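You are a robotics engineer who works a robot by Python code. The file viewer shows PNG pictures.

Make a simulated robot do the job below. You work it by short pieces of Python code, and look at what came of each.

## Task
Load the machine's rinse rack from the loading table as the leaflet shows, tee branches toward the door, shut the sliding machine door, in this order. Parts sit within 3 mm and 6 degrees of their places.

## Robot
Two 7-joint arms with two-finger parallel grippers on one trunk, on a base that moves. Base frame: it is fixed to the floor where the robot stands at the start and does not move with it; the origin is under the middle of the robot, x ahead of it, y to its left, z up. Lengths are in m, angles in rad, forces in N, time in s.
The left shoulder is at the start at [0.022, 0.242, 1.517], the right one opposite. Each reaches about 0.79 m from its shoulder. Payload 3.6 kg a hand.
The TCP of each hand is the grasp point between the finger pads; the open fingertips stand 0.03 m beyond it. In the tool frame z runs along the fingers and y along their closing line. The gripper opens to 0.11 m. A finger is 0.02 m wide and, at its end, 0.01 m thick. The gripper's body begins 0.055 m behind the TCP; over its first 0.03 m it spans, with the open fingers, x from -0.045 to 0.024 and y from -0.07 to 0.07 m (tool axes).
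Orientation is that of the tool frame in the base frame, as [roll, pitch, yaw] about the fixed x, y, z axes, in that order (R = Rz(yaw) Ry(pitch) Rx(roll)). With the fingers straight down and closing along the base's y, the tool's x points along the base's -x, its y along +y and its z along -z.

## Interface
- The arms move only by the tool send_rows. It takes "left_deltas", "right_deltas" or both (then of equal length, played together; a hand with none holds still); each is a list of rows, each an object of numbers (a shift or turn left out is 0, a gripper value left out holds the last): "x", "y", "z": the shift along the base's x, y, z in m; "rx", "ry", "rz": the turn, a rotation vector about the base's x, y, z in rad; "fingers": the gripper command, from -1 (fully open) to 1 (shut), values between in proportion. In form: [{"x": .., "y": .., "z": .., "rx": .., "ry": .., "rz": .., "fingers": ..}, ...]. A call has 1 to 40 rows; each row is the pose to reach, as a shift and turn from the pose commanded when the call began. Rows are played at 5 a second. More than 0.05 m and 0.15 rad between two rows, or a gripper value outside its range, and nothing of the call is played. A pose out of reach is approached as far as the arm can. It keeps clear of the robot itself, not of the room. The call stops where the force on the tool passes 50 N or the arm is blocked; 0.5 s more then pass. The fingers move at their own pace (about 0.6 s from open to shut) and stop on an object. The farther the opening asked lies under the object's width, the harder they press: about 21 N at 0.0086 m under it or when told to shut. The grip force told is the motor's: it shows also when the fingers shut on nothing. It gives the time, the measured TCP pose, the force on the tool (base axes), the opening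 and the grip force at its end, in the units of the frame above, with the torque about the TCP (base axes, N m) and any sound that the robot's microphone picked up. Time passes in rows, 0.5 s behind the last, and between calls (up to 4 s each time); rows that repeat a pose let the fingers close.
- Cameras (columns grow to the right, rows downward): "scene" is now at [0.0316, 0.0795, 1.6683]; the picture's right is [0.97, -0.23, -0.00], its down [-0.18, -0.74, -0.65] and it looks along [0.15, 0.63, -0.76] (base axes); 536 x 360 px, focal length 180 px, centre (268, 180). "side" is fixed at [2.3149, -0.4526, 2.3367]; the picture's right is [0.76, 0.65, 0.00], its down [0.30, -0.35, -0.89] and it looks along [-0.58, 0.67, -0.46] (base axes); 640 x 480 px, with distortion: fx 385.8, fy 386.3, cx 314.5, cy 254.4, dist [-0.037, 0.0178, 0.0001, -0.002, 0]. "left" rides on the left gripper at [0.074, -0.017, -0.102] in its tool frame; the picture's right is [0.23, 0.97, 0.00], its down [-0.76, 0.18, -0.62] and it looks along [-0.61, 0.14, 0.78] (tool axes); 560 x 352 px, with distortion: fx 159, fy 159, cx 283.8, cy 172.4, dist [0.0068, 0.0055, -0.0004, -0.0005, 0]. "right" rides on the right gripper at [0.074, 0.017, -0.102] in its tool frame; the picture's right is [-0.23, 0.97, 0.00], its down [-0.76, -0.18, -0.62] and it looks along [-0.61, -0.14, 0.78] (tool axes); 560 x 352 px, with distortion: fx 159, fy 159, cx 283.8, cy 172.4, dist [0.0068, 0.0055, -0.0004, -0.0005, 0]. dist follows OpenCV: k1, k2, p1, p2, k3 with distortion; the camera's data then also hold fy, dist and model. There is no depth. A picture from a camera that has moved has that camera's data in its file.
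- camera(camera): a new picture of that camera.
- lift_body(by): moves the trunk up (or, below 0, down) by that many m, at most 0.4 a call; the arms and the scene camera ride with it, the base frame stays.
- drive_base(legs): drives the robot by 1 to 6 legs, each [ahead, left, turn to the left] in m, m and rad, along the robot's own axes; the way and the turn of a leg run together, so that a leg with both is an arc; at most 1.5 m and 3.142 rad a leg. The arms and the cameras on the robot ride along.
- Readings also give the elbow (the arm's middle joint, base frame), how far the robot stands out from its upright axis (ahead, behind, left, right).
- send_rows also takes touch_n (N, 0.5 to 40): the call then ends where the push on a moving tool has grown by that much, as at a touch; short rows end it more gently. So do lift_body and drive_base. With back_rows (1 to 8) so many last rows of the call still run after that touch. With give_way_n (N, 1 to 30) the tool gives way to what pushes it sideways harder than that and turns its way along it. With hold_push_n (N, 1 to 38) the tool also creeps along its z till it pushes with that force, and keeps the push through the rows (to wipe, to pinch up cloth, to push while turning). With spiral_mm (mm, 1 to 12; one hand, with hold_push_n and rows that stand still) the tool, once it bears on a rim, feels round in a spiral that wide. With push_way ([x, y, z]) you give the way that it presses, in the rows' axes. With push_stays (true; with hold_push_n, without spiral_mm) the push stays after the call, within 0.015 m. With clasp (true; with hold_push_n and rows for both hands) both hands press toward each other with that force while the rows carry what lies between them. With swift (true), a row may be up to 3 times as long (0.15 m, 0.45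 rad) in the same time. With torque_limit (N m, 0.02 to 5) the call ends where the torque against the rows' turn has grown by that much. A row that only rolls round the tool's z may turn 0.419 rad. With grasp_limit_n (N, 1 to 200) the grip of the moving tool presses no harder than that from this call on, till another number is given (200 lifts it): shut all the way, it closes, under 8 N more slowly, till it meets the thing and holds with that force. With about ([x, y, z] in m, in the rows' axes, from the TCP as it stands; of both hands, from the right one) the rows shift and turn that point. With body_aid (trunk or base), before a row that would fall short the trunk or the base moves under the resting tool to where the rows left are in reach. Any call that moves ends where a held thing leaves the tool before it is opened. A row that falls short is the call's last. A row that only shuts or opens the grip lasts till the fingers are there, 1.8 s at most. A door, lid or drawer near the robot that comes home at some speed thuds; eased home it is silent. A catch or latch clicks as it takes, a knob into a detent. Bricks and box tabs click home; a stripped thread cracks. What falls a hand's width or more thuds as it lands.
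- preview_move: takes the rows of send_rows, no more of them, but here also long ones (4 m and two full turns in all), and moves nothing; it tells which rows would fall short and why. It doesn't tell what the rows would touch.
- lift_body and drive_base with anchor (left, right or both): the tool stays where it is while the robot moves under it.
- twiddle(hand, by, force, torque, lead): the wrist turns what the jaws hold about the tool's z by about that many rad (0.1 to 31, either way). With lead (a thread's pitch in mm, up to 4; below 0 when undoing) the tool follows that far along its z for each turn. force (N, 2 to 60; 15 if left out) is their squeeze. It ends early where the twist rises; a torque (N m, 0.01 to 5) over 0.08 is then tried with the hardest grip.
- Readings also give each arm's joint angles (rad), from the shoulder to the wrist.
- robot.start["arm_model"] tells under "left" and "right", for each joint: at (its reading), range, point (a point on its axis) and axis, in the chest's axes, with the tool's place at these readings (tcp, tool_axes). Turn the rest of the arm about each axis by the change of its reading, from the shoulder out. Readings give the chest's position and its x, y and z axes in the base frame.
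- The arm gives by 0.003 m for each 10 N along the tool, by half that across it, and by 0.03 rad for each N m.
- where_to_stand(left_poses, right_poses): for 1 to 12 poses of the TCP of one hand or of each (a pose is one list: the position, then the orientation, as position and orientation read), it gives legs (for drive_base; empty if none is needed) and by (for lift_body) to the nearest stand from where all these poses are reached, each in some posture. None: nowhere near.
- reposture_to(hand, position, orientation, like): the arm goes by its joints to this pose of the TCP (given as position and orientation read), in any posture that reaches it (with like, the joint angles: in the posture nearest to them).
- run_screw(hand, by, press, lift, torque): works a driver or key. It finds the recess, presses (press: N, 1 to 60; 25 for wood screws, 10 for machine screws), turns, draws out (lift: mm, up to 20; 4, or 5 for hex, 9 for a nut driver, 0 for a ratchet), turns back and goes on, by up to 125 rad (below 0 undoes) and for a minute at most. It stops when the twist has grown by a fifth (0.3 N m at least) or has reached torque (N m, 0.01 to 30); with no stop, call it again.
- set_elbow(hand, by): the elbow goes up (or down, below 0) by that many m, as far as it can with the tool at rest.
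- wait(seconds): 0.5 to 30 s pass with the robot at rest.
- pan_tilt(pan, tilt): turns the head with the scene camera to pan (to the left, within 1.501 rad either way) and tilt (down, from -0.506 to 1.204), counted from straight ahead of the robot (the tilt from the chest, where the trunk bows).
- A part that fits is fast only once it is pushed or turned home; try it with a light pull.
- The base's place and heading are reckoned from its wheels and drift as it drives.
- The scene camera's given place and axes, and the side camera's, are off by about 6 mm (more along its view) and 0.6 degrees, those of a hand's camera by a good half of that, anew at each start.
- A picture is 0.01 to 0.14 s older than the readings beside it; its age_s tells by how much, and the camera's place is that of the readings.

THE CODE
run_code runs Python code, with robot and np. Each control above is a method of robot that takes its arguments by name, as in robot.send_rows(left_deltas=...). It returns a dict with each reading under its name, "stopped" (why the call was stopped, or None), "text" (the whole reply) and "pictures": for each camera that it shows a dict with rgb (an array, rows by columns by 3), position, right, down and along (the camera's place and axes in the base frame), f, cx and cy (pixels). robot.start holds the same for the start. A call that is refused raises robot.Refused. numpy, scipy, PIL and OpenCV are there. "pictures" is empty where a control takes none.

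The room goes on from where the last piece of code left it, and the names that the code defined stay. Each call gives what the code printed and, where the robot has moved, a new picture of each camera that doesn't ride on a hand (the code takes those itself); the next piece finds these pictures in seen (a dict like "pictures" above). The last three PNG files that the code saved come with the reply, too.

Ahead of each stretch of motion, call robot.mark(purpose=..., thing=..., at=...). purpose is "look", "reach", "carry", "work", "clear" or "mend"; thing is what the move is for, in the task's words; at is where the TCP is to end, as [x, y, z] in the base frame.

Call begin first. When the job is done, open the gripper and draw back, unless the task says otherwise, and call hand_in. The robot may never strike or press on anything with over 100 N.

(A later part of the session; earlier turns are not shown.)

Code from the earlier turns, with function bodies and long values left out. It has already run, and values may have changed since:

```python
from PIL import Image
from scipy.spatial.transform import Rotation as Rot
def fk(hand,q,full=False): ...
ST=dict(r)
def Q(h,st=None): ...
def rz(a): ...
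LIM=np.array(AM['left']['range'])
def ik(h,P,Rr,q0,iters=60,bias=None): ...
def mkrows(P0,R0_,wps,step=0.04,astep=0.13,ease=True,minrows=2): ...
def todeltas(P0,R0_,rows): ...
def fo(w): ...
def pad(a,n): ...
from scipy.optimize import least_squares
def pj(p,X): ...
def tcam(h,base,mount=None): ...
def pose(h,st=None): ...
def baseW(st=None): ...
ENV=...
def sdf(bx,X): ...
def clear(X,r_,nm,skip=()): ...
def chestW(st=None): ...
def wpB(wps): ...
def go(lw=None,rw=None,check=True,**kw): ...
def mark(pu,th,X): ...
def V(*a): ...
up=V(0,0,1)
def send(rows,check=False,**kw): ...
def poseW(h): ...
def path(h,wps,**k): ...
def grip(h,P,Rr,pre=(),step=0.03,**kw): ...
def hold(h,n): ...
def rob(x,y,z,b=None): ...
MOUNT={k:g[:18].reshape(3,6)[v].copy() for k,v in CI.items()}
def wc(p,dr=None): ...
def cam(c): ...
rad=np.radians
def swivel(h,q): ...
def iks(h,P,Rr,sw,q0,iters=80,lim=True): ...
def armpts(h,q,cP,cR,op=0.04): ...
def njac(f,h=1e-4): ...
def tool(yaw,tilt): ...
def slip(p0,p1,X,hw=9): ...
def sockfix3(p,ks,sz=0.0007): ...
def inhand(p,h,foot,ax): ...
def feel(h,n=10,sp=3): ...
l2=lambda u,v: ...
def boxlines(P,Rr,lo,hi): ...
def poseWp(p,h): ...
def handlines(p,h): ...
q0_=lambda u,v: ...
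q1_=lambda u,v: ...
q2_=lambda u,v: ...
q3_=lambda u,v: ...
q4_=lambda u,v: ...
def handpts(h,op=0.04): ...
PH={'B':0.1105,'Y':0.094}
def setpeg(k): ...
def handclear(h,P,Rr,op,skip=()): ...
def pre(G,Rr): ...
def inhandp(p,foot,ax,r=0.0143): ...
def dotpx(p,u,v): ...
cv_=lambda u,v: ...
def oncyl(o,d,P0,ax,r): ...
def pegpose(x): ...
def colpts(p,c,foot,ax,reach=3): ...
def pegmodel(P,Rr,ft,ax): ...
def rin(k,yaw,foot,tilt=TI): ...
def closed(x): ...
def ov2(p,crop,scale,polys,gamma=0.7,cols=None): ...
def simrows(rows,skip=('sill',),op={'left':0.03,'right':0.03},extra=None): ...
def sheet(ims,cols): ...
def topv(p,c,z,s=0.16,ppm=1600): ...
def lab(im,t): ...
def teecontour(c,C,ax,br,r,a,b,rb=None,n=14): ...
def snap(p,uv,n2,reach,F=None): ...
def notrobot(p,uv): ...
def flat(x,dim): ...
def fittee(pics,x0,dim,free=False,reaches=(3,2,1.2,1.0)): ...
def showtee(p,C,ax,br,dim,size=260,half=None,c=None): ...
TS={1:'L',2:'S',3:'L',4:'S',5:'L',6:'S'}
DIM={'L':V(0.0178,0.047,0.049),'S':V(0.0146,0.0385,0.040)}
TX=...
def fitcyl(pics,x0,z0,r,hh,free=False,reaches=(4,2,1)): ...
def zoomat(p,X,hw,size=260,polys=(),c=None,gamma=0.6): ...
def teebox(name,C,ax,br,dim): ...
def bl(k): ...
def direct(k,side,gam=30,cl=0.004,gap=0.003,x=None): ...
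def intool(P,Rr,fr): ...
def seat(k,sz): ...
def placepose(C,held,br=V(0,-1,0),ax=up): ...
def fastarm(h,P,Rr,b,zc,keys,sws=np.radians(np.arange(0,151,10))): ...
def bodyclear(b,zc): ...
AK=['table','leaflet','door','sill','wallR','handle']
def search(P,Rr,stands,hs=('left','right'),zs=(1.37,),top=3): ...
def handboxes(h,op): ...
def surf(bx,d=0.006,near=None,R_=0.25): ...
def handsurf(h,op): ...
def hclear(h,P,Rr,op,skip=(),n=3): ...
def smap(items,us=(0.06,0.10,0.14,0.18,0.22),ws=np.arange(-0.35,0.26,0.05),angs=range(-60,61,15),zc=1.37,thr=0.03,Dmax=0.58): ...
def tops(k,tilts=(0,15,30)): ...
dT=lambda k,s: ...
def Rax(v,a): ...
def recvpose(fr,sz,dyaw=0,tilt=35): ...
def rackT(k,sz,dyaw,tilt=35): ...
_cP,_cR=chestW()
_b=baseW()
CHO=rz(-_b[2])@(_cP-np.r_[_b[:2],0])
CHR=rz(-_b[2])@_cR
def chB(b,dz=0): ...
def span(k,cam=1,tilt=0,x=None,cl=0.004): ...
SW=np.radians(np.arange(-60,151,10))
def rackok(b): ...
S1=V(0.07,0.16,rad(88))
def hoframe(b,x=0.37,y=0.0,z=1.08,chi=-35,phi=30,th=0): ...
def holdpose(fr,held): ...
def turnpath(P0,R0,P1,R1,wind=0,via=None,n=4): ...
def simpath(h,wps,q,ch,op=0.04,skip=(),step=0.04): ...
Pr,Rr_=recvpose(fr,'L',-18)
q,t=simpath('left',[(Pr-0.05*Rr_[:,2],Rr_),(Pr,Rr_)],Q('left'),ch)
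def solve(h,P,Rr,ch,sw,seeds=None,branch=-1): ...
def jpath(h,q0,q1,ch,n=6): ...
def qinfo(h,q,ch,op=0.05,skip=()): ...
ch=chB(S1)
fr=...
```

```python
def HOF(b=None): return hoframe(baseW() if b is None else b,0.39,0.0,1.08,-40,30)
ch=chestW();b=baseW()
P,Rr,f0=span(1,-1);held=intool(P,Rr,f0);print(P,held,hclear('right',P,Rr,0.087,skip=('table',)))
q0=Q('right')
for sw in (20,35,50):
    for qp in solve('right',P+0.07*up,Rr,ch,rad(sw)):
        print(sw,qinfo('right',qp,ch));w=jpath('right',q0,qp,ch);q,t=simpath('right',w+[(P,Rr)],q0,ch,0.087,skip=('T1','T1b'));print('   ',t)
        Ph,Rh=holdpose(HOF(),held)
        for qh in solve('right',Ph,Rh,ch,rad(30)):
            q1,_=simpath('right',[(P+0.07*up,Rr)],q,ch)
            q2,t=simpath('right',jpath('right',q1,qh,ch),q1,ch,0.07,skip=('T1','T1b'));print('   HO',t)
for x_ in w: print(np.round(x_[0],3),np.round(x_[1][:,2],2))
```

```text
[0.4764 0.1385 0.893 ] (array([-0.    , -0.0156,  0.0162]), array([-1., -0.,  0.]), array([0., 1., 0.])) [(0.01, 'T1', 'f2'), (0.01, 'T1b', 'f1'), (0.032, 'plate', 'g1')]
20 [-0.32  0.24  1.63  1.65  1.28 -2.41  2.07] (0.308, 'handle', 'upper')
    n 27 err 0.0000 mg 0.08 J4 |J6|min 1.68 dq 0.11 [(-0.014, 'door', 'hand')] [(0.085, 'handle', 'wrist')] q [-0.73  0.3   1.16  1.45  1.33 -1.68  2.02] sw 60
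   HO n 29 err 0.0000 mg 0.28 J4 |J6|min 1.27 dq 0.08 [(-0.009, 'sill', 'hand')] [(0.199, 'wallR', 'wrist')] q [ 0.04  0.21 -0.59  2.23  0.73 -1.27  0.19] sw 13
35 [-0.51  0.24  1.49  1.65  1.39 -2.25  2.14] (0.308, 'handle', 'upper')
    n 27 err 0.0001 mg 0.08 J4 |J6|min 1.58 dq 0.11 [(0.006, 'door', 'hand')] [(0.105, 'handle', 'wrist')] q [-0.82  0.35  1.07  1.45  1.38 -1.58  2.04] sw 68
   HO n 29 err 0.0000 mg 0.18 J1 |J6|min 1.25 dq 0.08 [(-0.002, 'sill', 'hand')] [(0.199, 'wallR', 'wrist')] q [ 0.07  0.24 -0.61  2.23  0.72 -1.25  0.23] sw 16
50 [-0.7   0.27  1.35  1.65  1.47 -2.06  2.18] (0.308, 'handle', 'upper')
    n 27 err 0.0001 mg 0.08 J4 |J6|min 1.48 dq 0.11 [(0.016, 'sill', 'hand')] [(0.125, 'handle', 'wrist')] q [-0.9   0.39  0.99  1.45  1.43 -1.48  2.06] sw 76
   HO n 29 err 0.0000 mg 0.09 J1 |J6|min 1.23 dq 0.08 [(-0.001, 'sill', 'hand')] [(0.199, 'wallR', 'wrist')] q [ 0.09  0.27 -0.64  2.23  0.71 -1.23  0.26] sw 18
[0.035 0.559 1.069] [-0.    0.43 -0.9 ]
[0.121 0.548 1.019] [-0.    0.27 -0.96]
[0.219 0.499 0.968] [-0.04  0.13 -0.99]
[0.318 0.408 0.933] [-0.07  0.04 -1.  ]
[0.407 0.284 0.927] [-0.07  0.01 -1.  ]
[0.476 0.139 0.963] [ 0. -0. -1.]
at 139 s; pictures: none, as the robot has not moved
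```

```python
def yawtilt(Rr,near):
    y=Rr[:,1];ya=np.arctan2(-y[0],y[1]);ya=near+(ya-near+np.pi)%(2*np.pi)-np.pi;z=rz(-ya)@Rr[:,2];return ya,np.arctan2(z[0],-z[2])
def arcpath(h,A,Bp,dyaw,ch=None,n=6,bulge=0.0,lift=0.0,zpow=1.0):
    """arc about the shoulder from pose A to pose Bp; dyaw (deg) gives the sense and rough size of the turn"""
    cP,cR=ch or chestW();sh=cP+cR@V(0.02,0.242 if h=='left' else -0.242,0)
    pol=lambda P:(np.hypot(*(P-sh)[:2]),np.arctan2(*(P-sh)[1::-1]));(r0,a0),(r1,a1)=pol(A[0]),pol(Bp[0]);a1=a0+(a1-a0+np.pi)%(2*np.pi)-np.pi
    y0,t0=yawtilt(A[1],0);y1,t1=yawtilt(Bp[1],y0+rad(dyaw));e0=Rot.from_matrix(tool(y0,t0).T@A[1]).as_rotvec();e1=Rot.from_matrix(tool(y1,t1).T@Bp[1]).as_rotvec();out=[]
    for t in np.linspace(0,1,n+1)[1:]:
        s=np.sin(np.pi*t);r=r0+(r1-r0)*t+bulge*s;a=a0+(a1-a0)*t
        out.append((V(sh[0]+r*np.cos(a),sh[1]+r*np.sin(a),A[0][2]+(Bp[0][2]-A[0][2])*t**zpow+lift*s),tool(y0+(y1-y0)*t,t0+(t1-t0)*t)@Rot.from_rotvec(e0+(e1-e0)*t).as_matrix()))
    return out
w=arcpath('right',poseW('right'),(P+0.07*up,Rr),-150,bulge=-0.02,lift=0.01)
q,t=simpath('right',w,q0,ch,0.087,skip=('T1','T1b'));print(t)
q,t=simpath('right',[(P,Rr),(P+0.06*up,Rr)],q,ch,0.087,skip=('T1','T1b'));print(t)
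w2=arcpath('right',(P+0.06*up,Rr),(Ph,Rh),200,bulge=-0.08,lift=0.03)
q2,t=simpath('right',w2,q,ch,0.07,skip=('T1','T1b'));print(t)
for x_ in w+w2: print(np.round(x_[0],3),np.round(np.degrees(yawtilt(x_[1],1))))
```

```text
n 23 err 0.0000 mg 0.08 J4 |J6|min 1.97 dq 0.13 [(0.029, 'door', 'hand')] [(0.102, 'handle', 'wrist')] q [-0.77  0.29  1.3   1.65  1.49 -1.97  2.19] sw 56
n 5 err 0.0000 mg 0.38 J1 |J6|min 1.78 dq 0.11 [(0.033, 'plate', 'hand')] [(0.308, 'handle', 'upper')] q [-0.74  0.28  1.3   1.62  1.46 -1.96  2.16] sw 54
n 30 err 0.0000 mg 0.09 J4 |J6|min 1.07 dq 0.10 [(0.029, 'door', 'hand')] [(0.161, 'handle', 'wrist')] q [ 0.4   0.54 -0.99  2.23  0.56 -1.07  0.69] sw 44
[0.089 0.557 1.092] [69. 29.]
[0.207 0.536 1.071] [43. 23.]
[0.315 0.479 1.047] [18. 17.]
[0.402 0.39  1.021] [-8. 12.]
[0.46  0.273 0.993] [-33.   6.]
[0.476 0.139 0.963] [-59.   0.]
[0.437 0.291 0.991] [-25.  10.]
[0.354 0.408 1.024] [ 9. 20.]
[0.25  0.492 1.051] [43. 30.]
[0.127 0.547 1.069] [77. 40.]
[-0.019  0.566  1.081] [110.  50.]
[-0.179  0.528  1.088] [144.  60.]
at 139 s; pictures: none, as the robot has not moved
```

```python
def clampw(w,wm=0.53): return [(V(x[0][0],min(x[0][1],wm),x[0][2]),)+tuple(x[1:]) for x in w[:-1]]+[w[-1]]
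w=clampw(arcpath('right',poseW('right'),(P+0.07*up,Rr),-150,bulge=-0.02,lift=0.0,zpow=0.8))
w=[x+((fo(0.088),) if i>=2 else ()) for i,x in enumerate(w)]
q,t=simpath('right',w,q0,ch,0.087,skip=('T1','T1b'));print(t)
mark('reach','large tee',P)
go(rw=w,astep=0.14)
pa=cam('right');ca=cam('scene')
r_=fittee([pa],TX[1],DIM['L']);print(r_,TX[1]);xa=r_[0][:3]
Image.fromarray(showtee(pa,*flat(xa,DIM['L']),DIM['L'],size=700,half=70)).save('a.png')
```

```text
n 23 err 0.0000 mg 0.07 J4 |J6|min 1.84 dq 0.13 [(0.046, 'door', 'hand')] [(0.127, 'handle', 'wrist')] q [-0.88  0.32  1.22  1.65  1.53 -1.84  2.2 ] sw 64
left [-0.3282  0.5183  1.114 ] F [-0.1  0.4  0.2] T [ 0.01 -0.   -0.03] open 0.0255 0.1 q [ 0.33  0.41 -0.67  2.43  1.09 -2.49  1.78] elb [-0.514  0.278  1.093]
right [0.4752 0.1423 0.9627] F [ 0.7 -0.4  0.7] T [ 0.03 -0.   -0.01] open 0.0881 0.1 q [-0.88  0.32  1.21  1.65  1.52 -1.83  2.2 ] elb [ 0.225 -0.001  1.185]
base [-0.1526  0.1598  1.6442] chest z 1.3705 t 143.9
(array([0.4614, 0.1286, 0.5543, 0.0178, 0.047 , 0.049 ]), 0.26, 106) [0.4631 0.1304 0.5494]
at 144 s; pictures: scene, side, a.png
```

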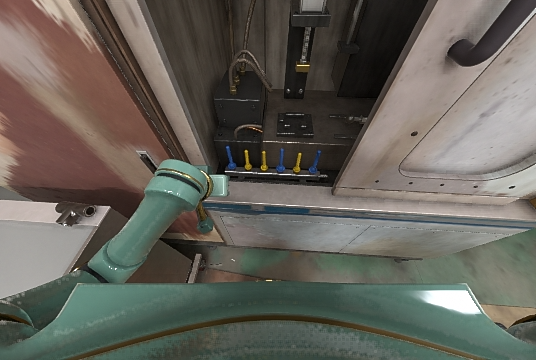

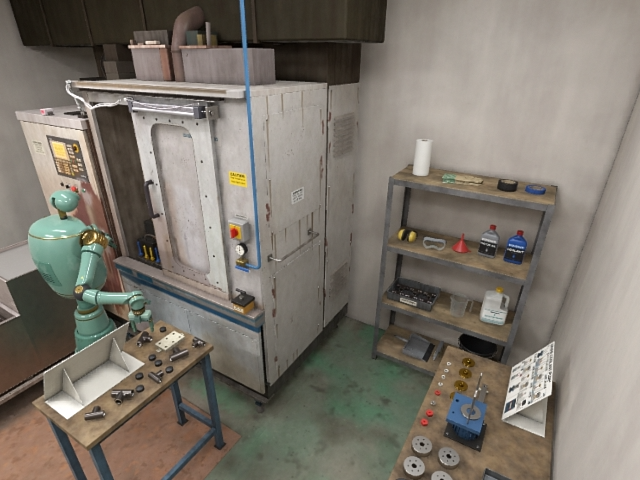

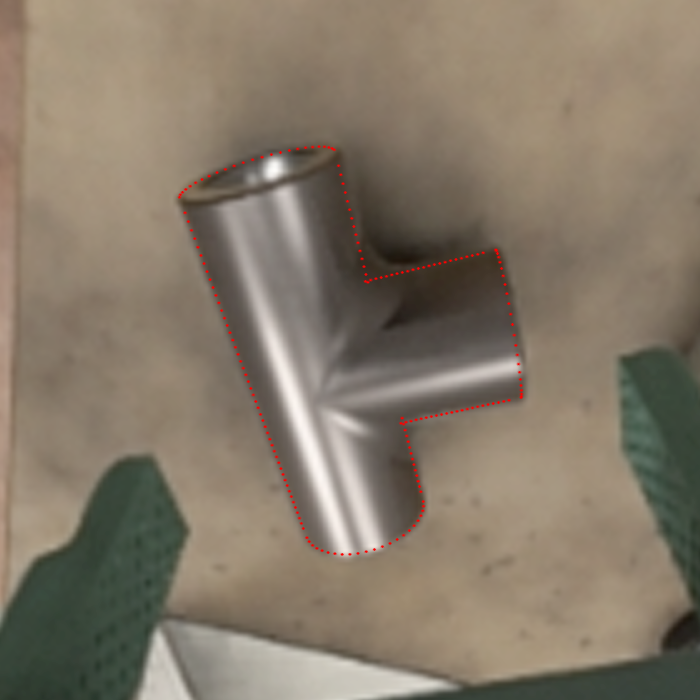

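```python
print(poseWp(pa,'right')[0],poseW('right')[0])
P,Rr,f0=span(1,-1,x=xa,cl=0.0045)
x=grip('right',P,Rr,pre=[(P+0.035*up,Rr)],step=0.025)
pb=cam('right');held=intool(*poseWp(pb,'right'),f0);print(P,poseW('right')[0],held)
Image.fromarray(showtee(pb,*f0,DIM['L'],size=700,half=100)).save('a.png')
```

```text
[0.4752 0.1423 0.9627] [0.4757 0.1421 0.9628]
left [-0.3278  0.5198  1.1132] F [ 0.1 -0.6 -0.4] T [ 0.03 -0.02  0.01] open 0.0255 0.1 q [ 0.33  0.41 -0.67  2.43  1.09 -2.49  1.78] elb [-0.508  0.275  1.096]
right [0.4745 0.1369 0.8939] F [-1.2  1.4  0.1] T [-0.03  0.   -0.03] open 0.0688 21.0 q [-0.74  0.3   1.14  1.45  1.33 -1.66  2.  ] elb [0.22  0.024 1.151]
base [-0.1526  0.1598  1.6442] chest z 1.3709 t 146.4
[0.4747 0.1368 0.8935] [0.4746 0.1373 0.8932] (array([-0.0001, -0.0155,  0.0171]), array([-1.   , -0.004,  0.   ]), array([-0.004 ,  1.    , -0.0006]))
at 146 s; pictures: scene, side, a.png
```

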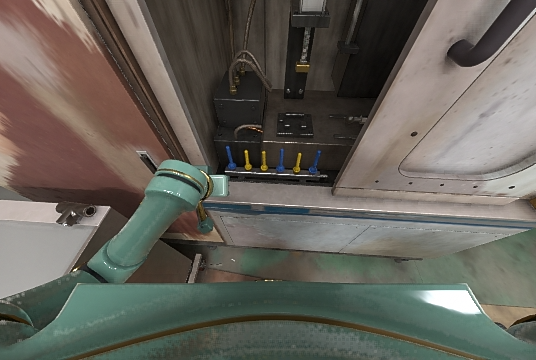

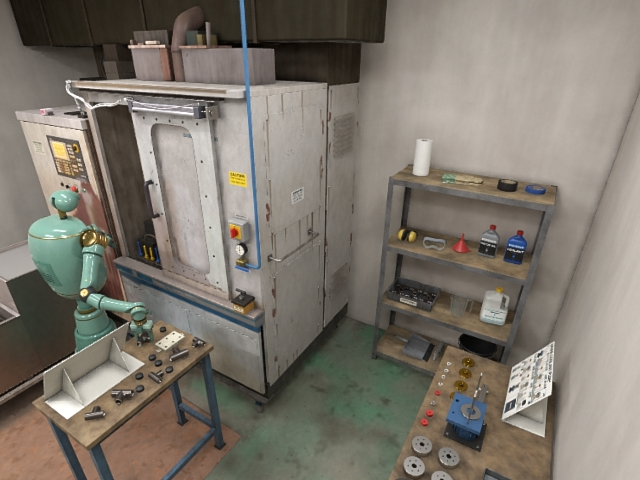

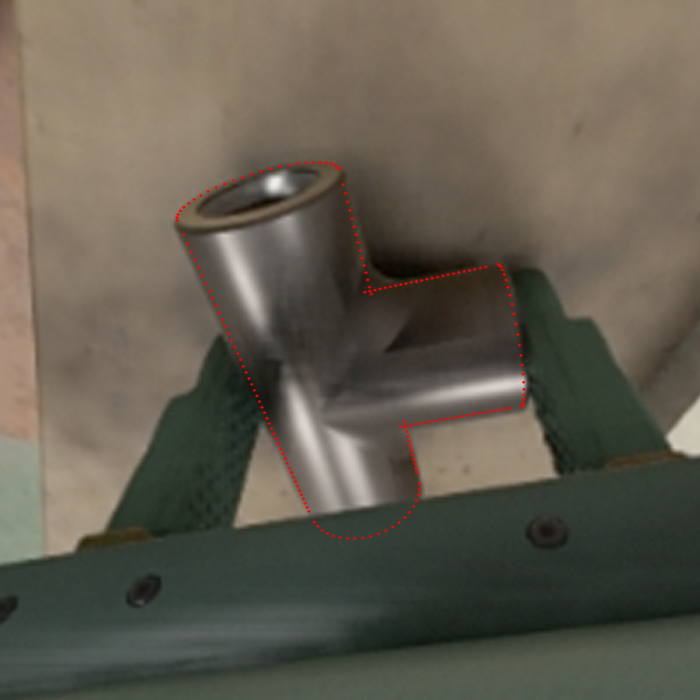

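```python
def fitfree(views,fr,dim,dof,prior=None,reaches=(3,1.5,1.0),mask=None):
    """views: list of (picture,camera); dof: indices out of shift(ax,br,n) 0-2, turn(ax,br,n) 3-5, size(r,a,b) 6-8"""
    C,ax,br=fr;dim=np.array(dim,float);dof=list(dof);pr=np.array(prior if prior is not None else [.01]*3+[.2]*3+[.005]*3);tot=np.zeros(9)
    for reach in reaches:
        M=np.array([ax,br,np.cross(ax,br)]);obs=[]
        for p,c in views:
            X,N=teecontour(c,C,ax,br,*dim,n=22);uv=pj(c,X)[0];n2=pj(c,X+0.0005*N)[0]-uv;n2/=np.linalg.norm(n2,axis=1)[:,None]
            q,ok=snap(p,uv,n2,reach);ok&=notrobot(p,uv)
            obs.append((c,((X-C)@M.T)[ok],q[ok],n2[ok]))
        def app(y):
            z=np.zeros(9);z[dof]=y;return z,C+z[:3]@M,M@Rot.from_rotvec(z[3:6]@M).as_matrix().T,dim+z[6:]
        def f(y):
            z,C2,M2,dm=app(y);out=[]
            for c,L,q,n2 in obs:
                if not len(L): continue
                isb=L[:,1]>dim[0]*1.02;S=np.where(isb[:,None],[dm[0]/dim[0],dm[2]/dim[2],dm[0]/dim[0]],[dm[1]/dim[1],dm[0]/dim[0],dm[0]/dim[0]])
                out.append(((pj(c,C2+(L*S)@M2)[0]-q)*n2).sum(1))
            return np.concatenate(out+[0.4*((z+tot)/pr)[dof]])
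        s_=least_squares(f,np.zeros(len(dof)),jac=njac(f),loss='cauchy',f_scale=0.4,x_scale=np.array([.001]*3+[.02]*3+[.001]*3)[dof]);z,C,M2,dim=app(s_.x);ax,br=M2[0],M2[1];tot+=z
    return (C,ax,br),dim,np.round(tot,4),round(float(np.median(np.abs(s_.fun))),2),len(s_.fun)
r_=fitfree([(pa,wc(pa)),(pb,wc(pb))],f0,DIM['L'],range(9));print(r_)
r2=fitfree([(pb,wc(pb))],f0,DIM['L'],[0,1,5,6,7,8]);print(r2)
r3=fitfree([(pa,wc(pa))],f0,DIM['L'],[0,1,5,6,7,8]);print(r3)
Image.fromarray(sheet([showtee(p,*r_[0],r_[1],size=600,half=80) for p in (pa,pb)],2)).save('a.png')
```

```text
((array([0.4611, 0.1309, 0.8807]), array([ 0.5278, -0.8493,  0.0136]), array([0.8493, 0.5279, 0.006 ])), array([0.0181, 0.0454, 0.0484]), array([-0.0021,  0.0009,  0.0039,  0.006 , -0.0136,  0.0017,  0.0003, -0.0016, -0.0006]), 0.21, 319)
((array([0.4614, 0.1284, 0.8768]), array([ 0.523 , -0.8523,  0.    ]), array([0.8523, 0.523 , 0.    ])), array([0.0188, 0.0461, 0.0494]), array([ 0.0002, -0.0002,  0.    ,  0.    ,  0.    , -0.004 ,  0.001 , -0.0009,  0.0004]), 0.2, 144)
((array([0.4614, 0.1287, 0.8768]), array([ 0.5256, -0.8507,  0.    ]), array([0.8507, 0.5256, 0.    ])), array([0.0182, 0.0469, 0.0496]), array([-0.0001,  0.0001,  0.    ,  0.    ,  0.    , -0.0009,  0.0004, -0.0001,  0.0006]), 0.05, 176)
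at 146 s; pictures: a.png
```

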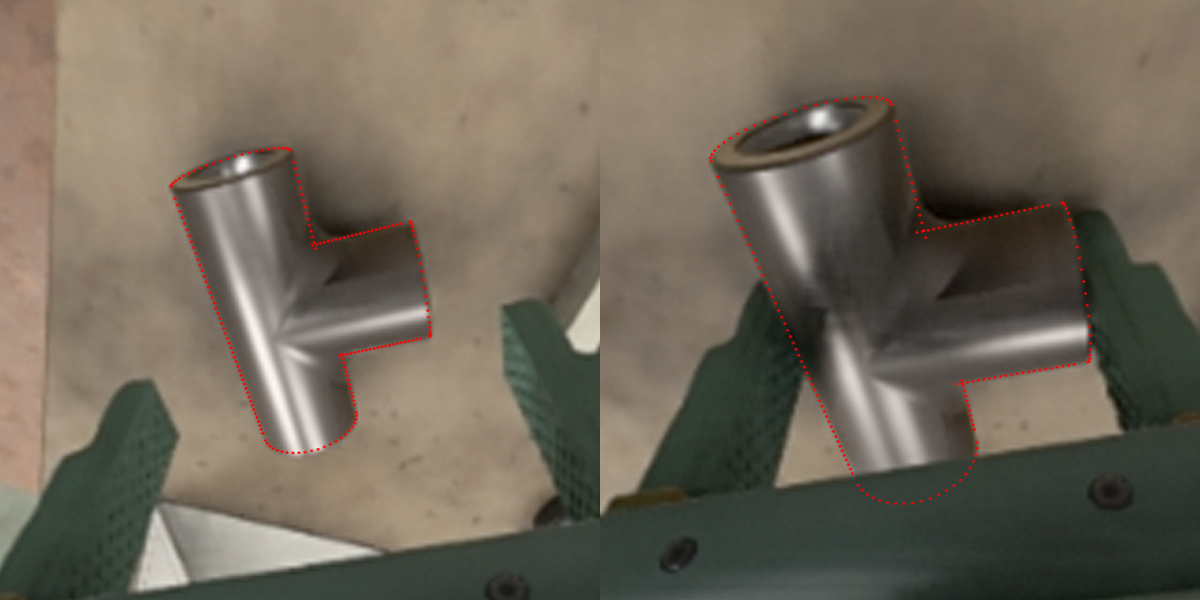

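```python
DIM['L']=V(0.0183,0.047,0.0497)
def hh(PL,RL,opL,PR,RR,opR):
    X,nm=handsurf('left',opL);X=(PL+X@RL.T-PR)@RR;out=[]
    for k,bx in handboxes('right',opR).items(): d=sdf(bx,X);i=d.argmin();out.append((round(float(d[i]),3),nm[i],k))
    return sorted(out)[:3]
def rm(*ks):
    for k in ks: ENV.pop(k,None)
rm('T1','T1b')
heldR=intool(*poseWp(pb,'right'),r2[0]);print(heldR)
fr=HOF();Ph,Rh=holdpose(fr,heldR);Pl,Rl=recvpose(fr,'L',16)
print(hh(Pl,Rl,0.058,Ph,Rh,0.069),hh(Pl,Rl,0.036,Ph,Rh,0.088))
P,Rr=poseW('right')
wR=[(P+0.05*up,Rr)]+clampw(arcpath('right',(P+0.05*up,Rr),(Ph,Rh),200,bulge=-0.08,lift=0.03),0.52)
q2,t=simpath('right',wR,Q('right'),chestW(),0.07);print(t)
wL=[(Pl-0.065*Rl[:,2],Rl,fo(0.058))]
q3,t=simpath('left',wL+[(Pl,Rl)],Q('left'),chestW(),0.058);print(t)
rr=path('right',wR,astep=0.14);rl=path('left',wL);print(len(rr),len(rl));rl=hold('left',len(rr)-len(rl)-1)+rl
simrows({'left':rl,'right':rr},op={'left':0.058,'right':0.07},skip=('table',))
```

```text
(array([-0.0003, -0.0157,  0.0171]), array([-1.   , -0.008,  0.   ]), array([-0.008 ,  1.    , -0.0006]))
[(0.008, 'f2', 'g2'), (0.013, 'f2', 'f2'), (0.023, 'g2', 'motor')] [(0.015, 'f2', 'g2'), (0.017, 'f2', 'f2'), (0.03, 'body', 'motor')]
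n 31 err 0.0147 mg 0.02 J4 |J6|min 1.05 dq 0.11 [(0.043, 'plate', 'hand')] [(0.172, 'handle', 'wrist')] q [ 0.45  0.57 -1.05  2.23  0.53 -1.05  0.74] sw 48
n 8 err 0.0001 mg 0.07 J4 |J6|min 2.40 dq 0.25 [(0.121, 'post', 'hand')] [(0.119, 'cabinet', 'wrist')] q [ 0.3  -0.13 -0.31  2.1   1.37 -2.4   1.24] sw -1
29 7
ik right 19 0.0049
ik right 20 0.0128
ik right 21 0.0151
ik right 22 0.0113
ik right 23 0.0018
pair 0.034 [(0.044, 'plate', 'right', 'hand', 0), (0.063, 'C1', 'right', 'hand', 3), (0.069, 'door', 'right', 'hand', 22), (0.07, 'leaflet', 'right', 'hand', 0), (0.086, 'sill', 'right', 'hand', 14)]
at 146 s; pictures: none, as the robot has not moved
```

```python
def HOF(b=None): return hoframe(baseW() if b is None else b,0.40,0.03,1.06,-40,30)
fr=HOF();Ph,Rh=holdpose(fr,heldR);Pl,Rl=recvpose(fr,'L',16)
wR=[(P+0.05*up,Rr)]+clampw(arcpath('right',(P+0.05*up,Rr),(Ph,Rh),200,bulge=-0.06,lift=0.01),0.53)
q2,t=simpath('right',wR,Q('right'),chestW(),0.07);print(t)
wL=[(Pl-0.06*Rl[:,2],Rl,fo(0.056))]
q3,t=simpath('left',wL+[(Pl,Rl)],Q('left'),chestW(),0.058);print(t)
rr=path('right',wR,astep=0.14);rl=path('left',wL);print(len(rr),len(rl));rl=hold('left',len(rr)-len(rl)-1)+rl
simrows({'left':rl,'right':rr},op={'left':0.058,'right':0.07},skip=('table',))
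d={h+'_deltas':todeltas(*pose(h),wpB(pad(v,len(rr)))) for h,v in (('left',rl),('right',rr))};print(robot.preview_move(**d)['text'])
```

```text
n 31 err 0.0000 mg 0.09 J4 |J6|min 1.01 dq 0.11 [(0.044, 'plate', 'hand')] [(0.174, 'door', 'wrist')] q [ 0.48  0.48 -1.11  2.11  0.46 -1.01  0.76] sw 46
n 8 err 0.0000 mg 0.07 J4 |J6|min 2.12 dq 0.16 [(0.101, 'post', 'hand')] [(0.091, 'cabinet', 'wrist')] q [ 0.34  0.13 -0.38  2.07  1.41 -2.12  1.17] sw 14
29 7
pair 0.031 [(0.044, 'plate', 'right', 'hand', 0), (0.044, 'sill', 'right', 'hand', 13), (0.055, 'C1', 'right', 'hand', 3), (0.057, 'door', 'right', 'hand', 15), (0.07, 'leaflet', 'right', 'hand', 0)]
right hand would fall short: row 26 (row 26: the arm would meet the robot's body; short by 0.027 m and 4.398 rad; another posture of the arm reaches the last pose; with body_aid the robot looks for a place from which the rows are in reach)
at 146 s; pictures: scene, side
```

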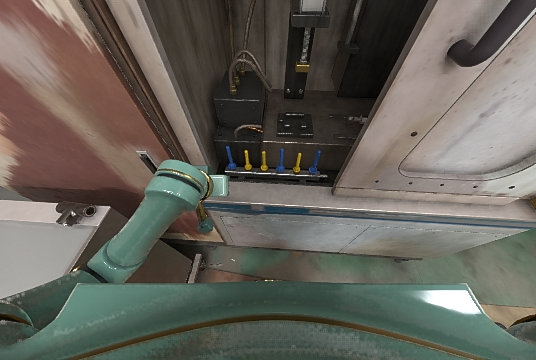

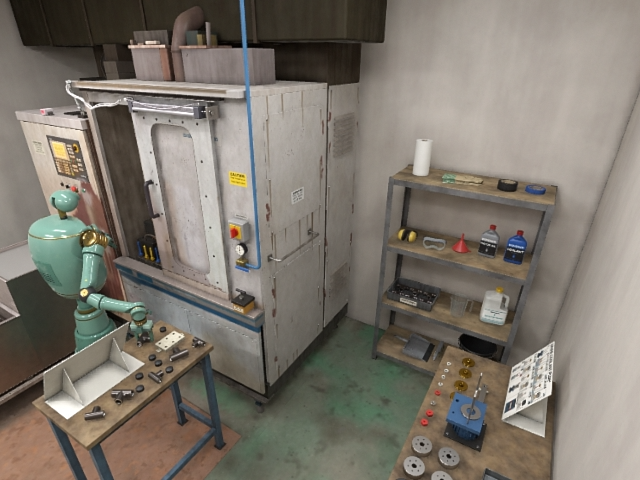

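```python
def todeltas(P0,R0_,rows):
    o=[];prev=np.zeros(3)
    for P,Rr,f in rows:
        d=P-P0;rv=Rot.from_matrix(Rr@R0_.T).as_rotvec();a=np.linalg.norm(rv)
        if a>1e-6:
            alt=rv*(a-2*np.pi)/a
            if np.linalg.norm(alt-prev)<np.linalg.norm(rv-prev): rv=alt
        prev=rv;x=dict(x=float(d[0]),y=float(d[1]),z=float(d[2]),rx=float(rv[0]),ry=float(rv[1]),rz=float(rv[2]))
        if f is not None: x['fingers']=float(f)
        o.append(x)
    return o
def prev(rows):
    n=max(len(v) for v in rows.values());d={h+'_deltas':todeltas(*pose(h),wpB(pad(v,n))) for h,v in rows.items()}
    try: return robot.preview_move(**d)['text']
    except robot.Refused as e: return 'REFUSED '+str(e)
print(prev({'left':rl,'right':rr}));print(prev({'right':rr}))
d=todeltas(*pose('right'),wpB(rr));rv=np.array([[x['rx'],x['ry'],x['rz']] for x in d]);print(np.round(np.linalg.norm(np.diff(rv,axis=0),axis=1),3),np.round(np.linalg.norm(rv,axis=1),2))
```

```text
every row is in reach
every row is in reach
[0.045 0.137 0.137 0.137 0.137 0.137 0.137 0.137 0.137 0.137 0.138 0.138 0.138 0.138 0.14  0.14  0.14  0.141 0.142 0.146 0.147 0.148 0.15  0.16  0.164 0.167
 0.171 0.087] [0.   0.04 0.18 0.32 0.46 0.59 0.73 0.87 1.   1.14 1.27 1.41 1.54 1.68 1.81 1.94 2.07 2.2  2.33 2.46 2.59 2.71 2.84 2.96 3.08 3.19 3.31 3.43 3.48]
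at 146 s; pictures: scene, side
```

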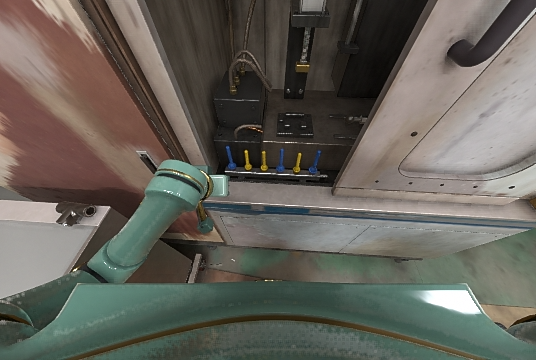

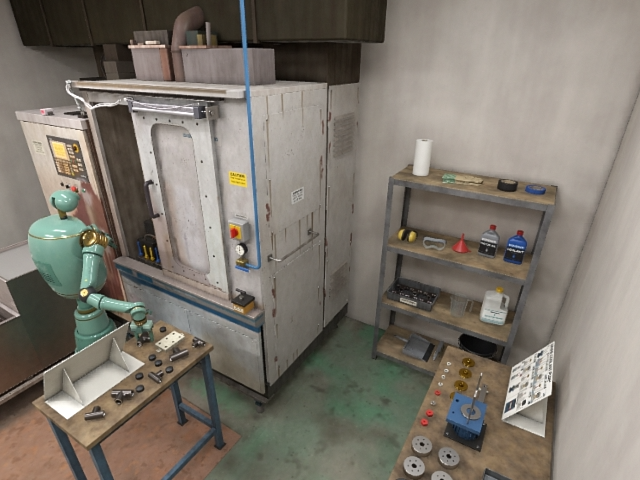

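```python
mark('carry','large tee',Ph)
go(rw=[(P+0.05*up,Rr)],step=0.03)
pc=cam('right');ct=tcam('right',pc,MOUNT['right'])
r4=fitfree([(pc,ct)],heldR,DIM['L'],range(6));print(r4)
print(ST['right_ft_force'],ST['right_opening'])
Image.fromarray(showtee(pc,*r4[0],DIM['L'],size=600,half=90,c=ct)).save('a.png')
```

```text
left [-0.3273  0.5198  1.1133] F [-1.   0.3  0.2] T [ 0.02 -0.01  0.  ] open 0.0255 0.1 q [ 0.33  0.41 -0.67  2.43  1.09 -2.49  1.78] elb [-0.508  0.275  1.096]
right [0.4761 0.1368 0.9438] F [ 0.3  1.1 -5.4] T [ 0.02 -0.02 -0.03] open 0.0688 20.9 q [-0.85  0.31  1.19  1.59  1.47 -1.78  2.13] elb [0.223 0.004 1.176]
base [-0.1526  0.1598  1.6442] chest z 1.3709 t 147.5
((array([-0.0004, -0.0155,  0.0146]), array([-0.9999, -0.0024, -0.0108]), array([-0.0026,  0.9998,  0.0206])), array([0.0183, 0.047 , 0.0497]), array([ 0.0001,  0.0001,  0.0026, -0.0212, -0.0108,  0.0054,  0.    ,  0.    ,  0.    ]), 0.2, 128)
[0.1, 1.1, -5.4] 0.0688
at 147 s; pictures: scene, side, a.png
```

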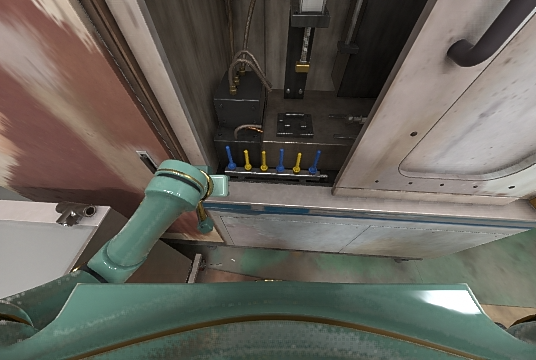

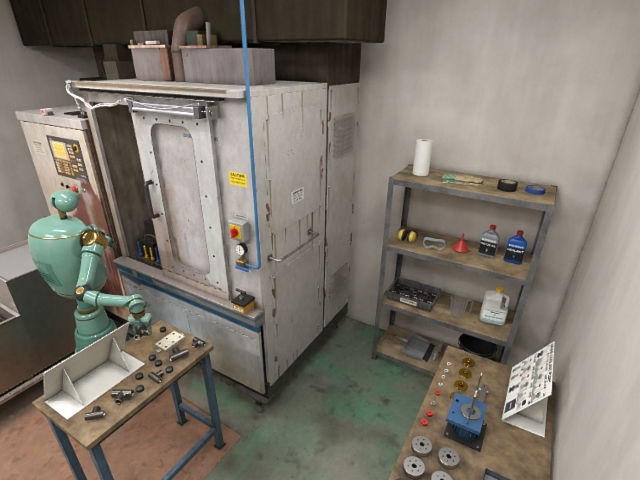

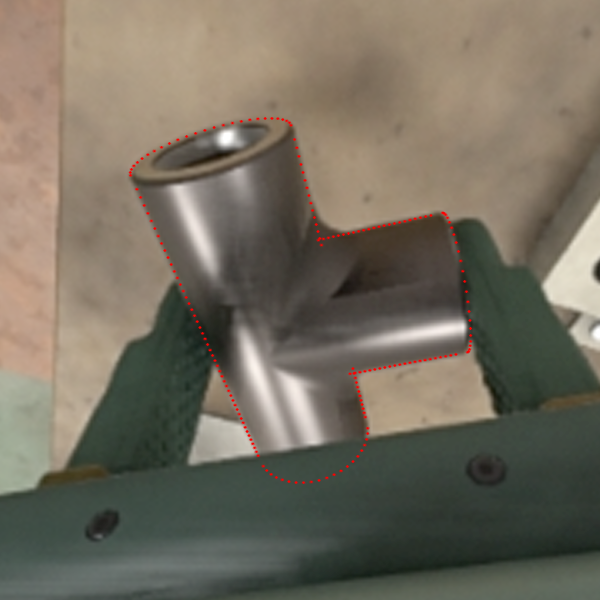

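```python
heldR=(V(-0.0003,-0.0156,0.016),V(-1,-0.004,0)/np.linalg.norm(V(-1,-0.004,0)),V(-0.004,1,0)/np.linalg.norm(V(-1,-0.004,0)))
fr=HOF();Ph,Rh=holdpose(fr,heldR);Pl,Rl=recvpose(fr,'L',16)
wR=clampw(arcpath('right',poseW('right'),(Ph,Rh),200,bulge=-0.06,lift=0.02),0.53)
rr=path('right',wR,astep=0.14);rl=path('left',[(Pl-0.06*Rl[:,2],Rl,fo(0.056))]);rl=hold('left',len(rr)-len(rl)-3)+rl
simrows({'left':rl,'right':rr},op={'left':0.058,'right':0.07},skip=('table',))
mark('carry','large tee',Ph)
try: send({'left':rl,'right':rr},check=True)
except robot.Refused as e: print('refused',e)
else:
    pl=cam('left');pr=cam('right');cs=cam('scene')
    def inworld(P,Rr,held): return P+Rr@held[0],Rr@held[1],Rr@held[2]
    fw=inworld(*poseWp(pl,'right'),heldR)
    r5=fitfree([(pl,wc(pl))],fw,DIM['L'],range(6));print(r5)
    r6=fitfree([(pr,tcam('right',pr,MOUNT['right']))],heldR,DIM['L'],range(6));print(r6)
    Image.fromarray(sheet([showtee(pl,*r5[0],DIM['L'],size=600,half=90),showtee(pr,*r6[0],DIM['L'],size=600,half=90,c=tcam('right',pr,MOUNT['right']))],2)).save('a.png')
```

```text
pair 0.03 [(0.05, 'C1', 'right', 'hand', 1), (0.053, 'sill', 'right', 'hand', 12), (0.056, 'door', 'right', 'hand', 14), (0.057, 'plate', 'right', 'hand', 0), (0.077, 'wallR', 'right', 'hand', 14)]
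left [-0.2684  0.5439  1.1466] F [-0.5 -0.2  1.4] T [-0.03 -0.01  0.  ] open 0.0559 0.1 q [ 0.45  0.36 -0.42  2.22  1.65 -2.12  1.39] elb [-0.506  0.315  1.107]
right [-0.2092  0.5342  1.0703] F [-0.  -0.1 -5.3] T [-0.07 -0.01 -0.01] open 0.0687 20.6 q [ 0.48  0.48 -1.12  2.12  0.44 -1.01  0.77] elb [0.197 0.355 1.112]
base [-0.1526  0.1598  1.6442] chest z 1.3695 t 153.6
((array([-0.2098,  0.5565,  1.0622]), array([-0.4481,  0.1708,  0.8775]), array([-0.5914, -0.7927, -0.1477])), array([0.0183, 0.047 , 0.0497]), array([-0.0007, -0.0021,  0.0001, -0.0822, -0.0411,  0.1191,  0.    ,  0.    ,  0.    ]), 0.08, 83)
((array([ 0.0001, -0.0158,  0.0153]), array([-0.9999, -0.0083,  0.0103]), array([-0.0084,  0.9999, -0.0116])), array([0.0183, 0.047 , 0.0497]), array([-0.0004, -0.0002,  0.0007,  0.0117,  0.0103, -0.0043,  0.    ,  0.    ,  0.    ]), 0.21, 121)
at 154 s; pictures: scene, side, a.png
```

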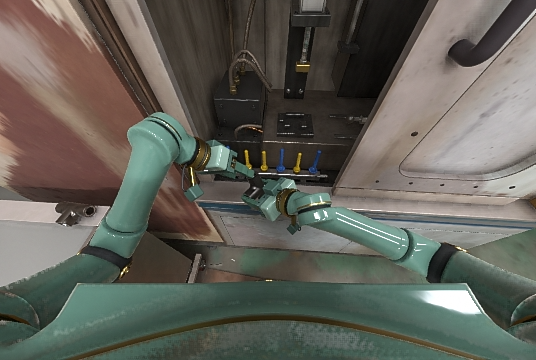

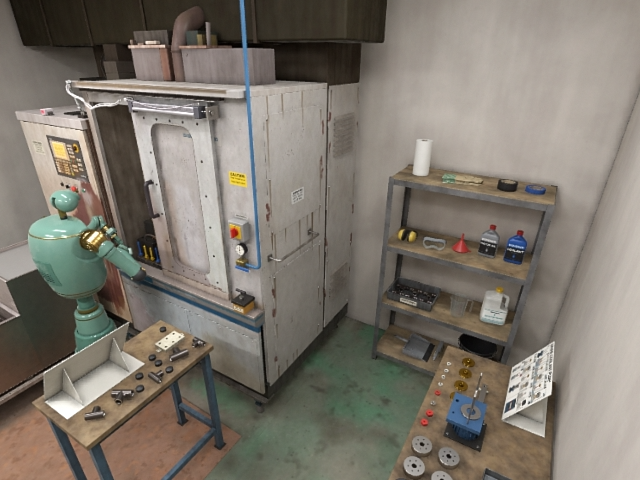

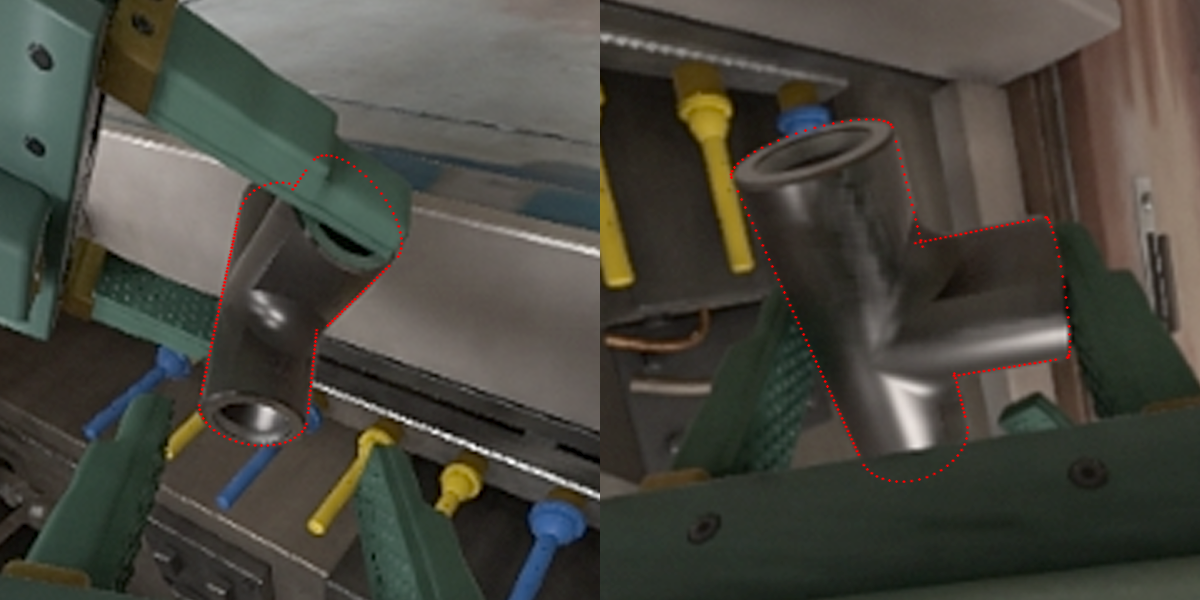

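```python
heldR=r6[0]
fw=inworld(*poseWp(pl,'right'),heldR)
r5=fitfree([(pl,wc(pl))],fw,DIM['L'],[0,1,2],prior=[.003]*3+[.2]*3+[.005]*3);print(r5,r5[0][0]-fw[0])
Image.fromarray(sheet([showtee(pl,*fw,DIM['L'],size=700,half=60),showtee(pl,*r5[0],DIM['L'],size=700,half=60)],2)).save('a.png')
print(poseWp(pl,'right')[0],poseWp(pr,'right')[0],poseWp(pl,'left')[0],poseWp(pr,'left')[0],Pl-0.06*Rl[:,2])
```

```text
((array([-0.209 ,  0.5583,  1.0606]), array([-0.4106,  0.2979,  0.8618]), array([-0.5798, -0.8147,  0.0053])), array([0.0183, 0.047 , 0.0497]), array([-0.0015, -0.0039, -0.0017,  0.    ,  0.    ,  0.    ,  0.    ,  0.    ,  0.    ]), 0.19, 77) [ 0.0017  0.0036 -0.0021]
[-0.2092  0.5342  1.0703] [-0.2092  0.5342  1.0703] [-0.2684  0.5439  1.1466] [-0.2684  0.5439  1.1466] [-0.2657  0.5437  1.1468]
at 154 s; pictures: a.png
```

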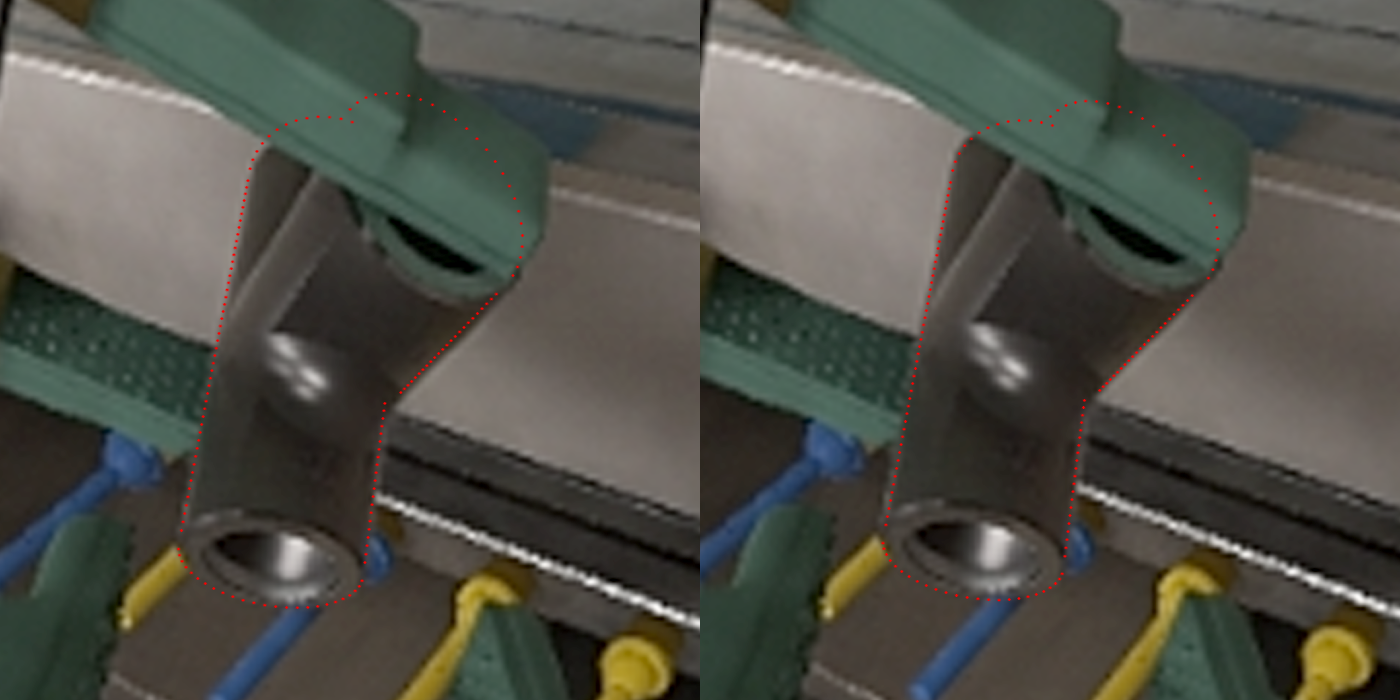

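```python
f1=(fw[0]+0.4*(r5[0][0]-fw[0]),fw[1],fw[2]);Pl,Rl=recvpose(f1,'L',16)
mark('reach','large tee',Pl)
grip('left',Pl,Rl,step=0.025)
pl2=cam('left');pr2=cam('right');print(Pl)
r6=fitfree([(pr2,tcam('right',pr2,MOUNT['right']))],heldR,DIM['L'],range(6));print(r6)
fw=inworld(*poseWp(pl2,'right'),r6[0]);heldL=intool(*poseWp(pl2,'left'),fw);print(heldL,intool(Pl,Rl,f1))
Image.fromarray(sheet([showtee(pl2,*fw,DIM['L'],size=700,half=100),showtee(pr2,*fw,DIM['L'],size=700,half=100)],2)).save('a.png')
```

```text
left [-0.2302  0.56    1.0993] F [-0.2  1.9  0.2] T [0.08 0.07 0.04] open 0.0384 21.2 q [ 0.38  0.21 -0.46  2.08  1.4  -2.04  1.21] elb [-0.458  0.299  1.082]
right [-0.2091  0.5342  1.0705] F [-0.1 -2.4 -3.3] T [-0.02 -0.09  0.01] open 0.0688 21.2 q [ 0.48  0.48 -1.12  2.12  0.45 -1.01  0.77] elb [0.197 0.355 1.112]
base [-0.1526  0.1598  1.6442] chest z 1.3693 t 155.7
[-0.2315  0.5609  1.1012]
((array([ 0.0002, -0.0157,  0.015 ]), array([-1.    ,  0.0066,  0.0002]), array([ 0.0065,  0.9996, -0.0275])), array([0.0183, 0.047 , 0.0497]), array([-0.0001,  0.0001,  0.0003,  0.0157, -0.0099,  0.0151,  0.    ,  0.    ,  0.    ]), 0.2, 104)
(array([ 0.0177, -0.0005,  0.0378]), array([-0.5647, -0.0019, -0.8253]), array([ 0.797 ,  0.2583, -0.5459])) (array([ 0.0178, -0.    ,  0.0414]), array([-0.5736,  0.    , -0.8192]), array([ 0.7874,  0.2756, -0.5514]))
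at 156 s; pictures: scene, side, a.png
```

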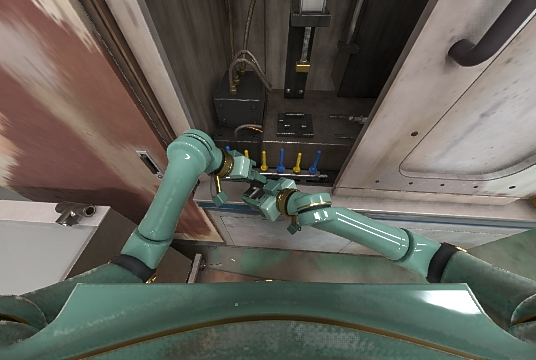

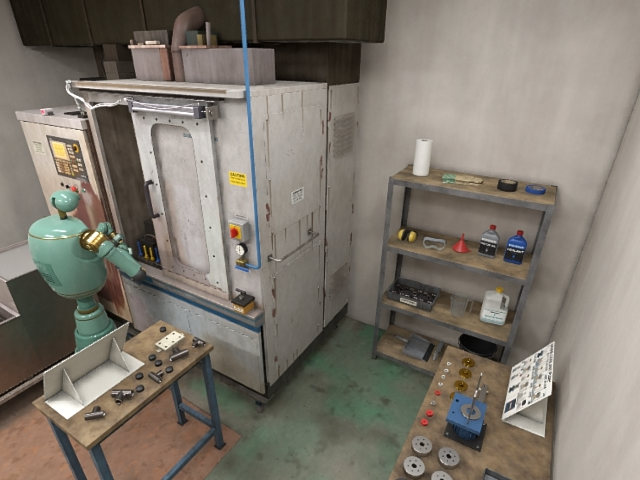

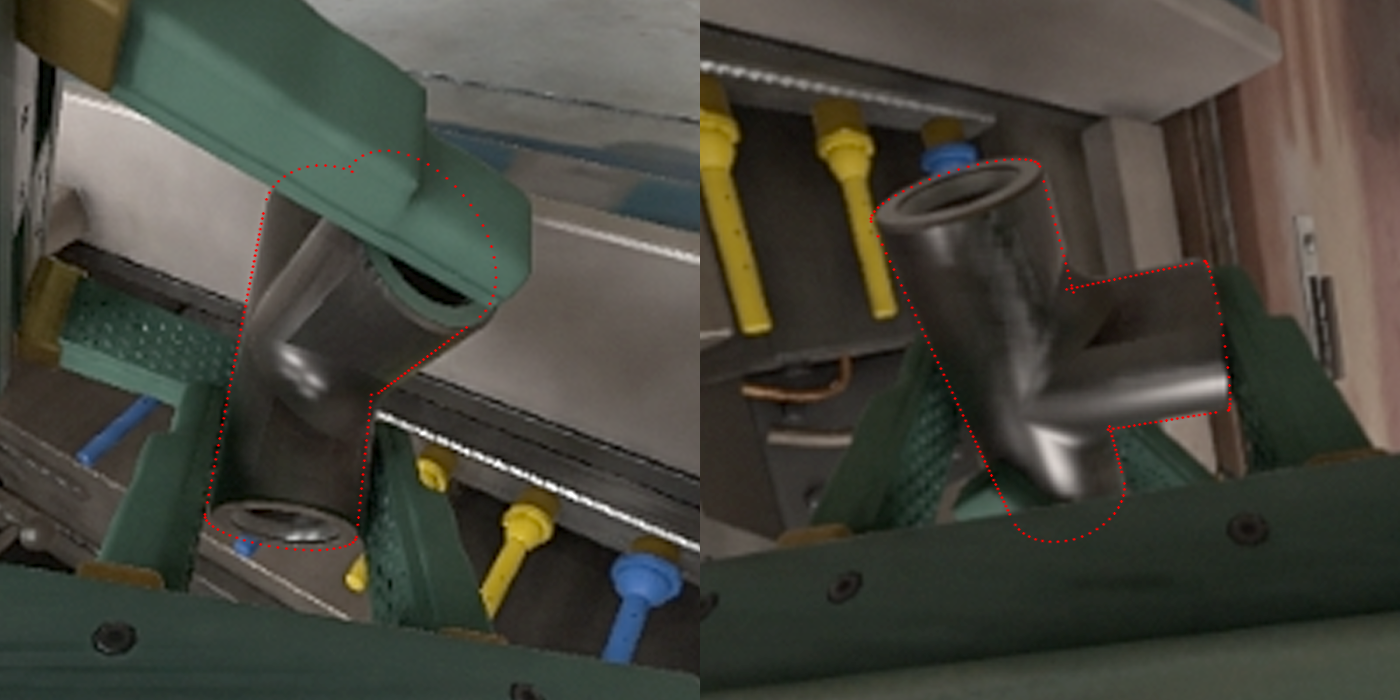

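```python
P,Rr=poseW('right');b=baseW()
waitR=(rob(0.33,-0.17,1.07),tool(b[2]+rad(55),rad(40)))
rr=[(P,Rr,fo(0.088))]*1+path('right',[(P-0.055*Rr[:,2],Rr),waitR],step=0.035)
Pt,Rt=placepose(seat(1,'L'),heldL);H0=PH['B']-0.004+0.012;print(Pt,np.degrees(yawtilt(Rt,1.5)),H0)
P0,R0=poseW('left');bk=rz(rad(106))@V(-1,0,0)
wl=[(Pt+H0*up+0.07*bk+0.005*up,Rt),(Pt+H0*up,Rt)]
rl=hold('left',3)+path('left',wl,step=0.035)
print(len(rl),len(rr));qq=simrows({'left':rl,'right':rr},op={'left':0.039,'right':0.088})
q,t=simpath('left',[(Pt,Rt)],qq['left'],chestW(),0.039);print(t,hclear('left',Pt,Rt,0.05,skip=('peg1',)))
print(min(hh(*rl[min(i,len(rl)-1)][:2],0.039,*rr[min(i,len(rr)-1)][:2],0.088)[0] for i in range(8)))
print(prev({'left':rl,'right':rr}))
```

```text
[-0.3464  0.7335  1.0206] [104.9721  34.3834] 0.1185
13 9
pair 0.01 [(0.012, 'post', 'left', 'hand', 11), (0.015, 'hose', 'left', 'hand', 12), (0.024, 'wallL', 'left', 'hand', 12), (0.06, 'cabinet', 'left', 'fore', 12), (0.071, 'peg1', 'left', 'hand', 12)]
n 4 err 0.0000 mg 0.64 J2 |J6|min 1.64 dq 0.14 [(0.01, 'hose', 'hand')] [(0.06, 'cabinet', 'fore')] q [ 0.75  0.27 -0.81  1.4   0.7  -1.64  1.4 ] sw 42 [(0.01, 'block', 'f2'), (0.012, 'post', 'body'), (0.019, 'peg2', 'g2')]
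(0.009, 'f2', 'f2')
every row is in reach
at 156 s; pictures: scene, side
```

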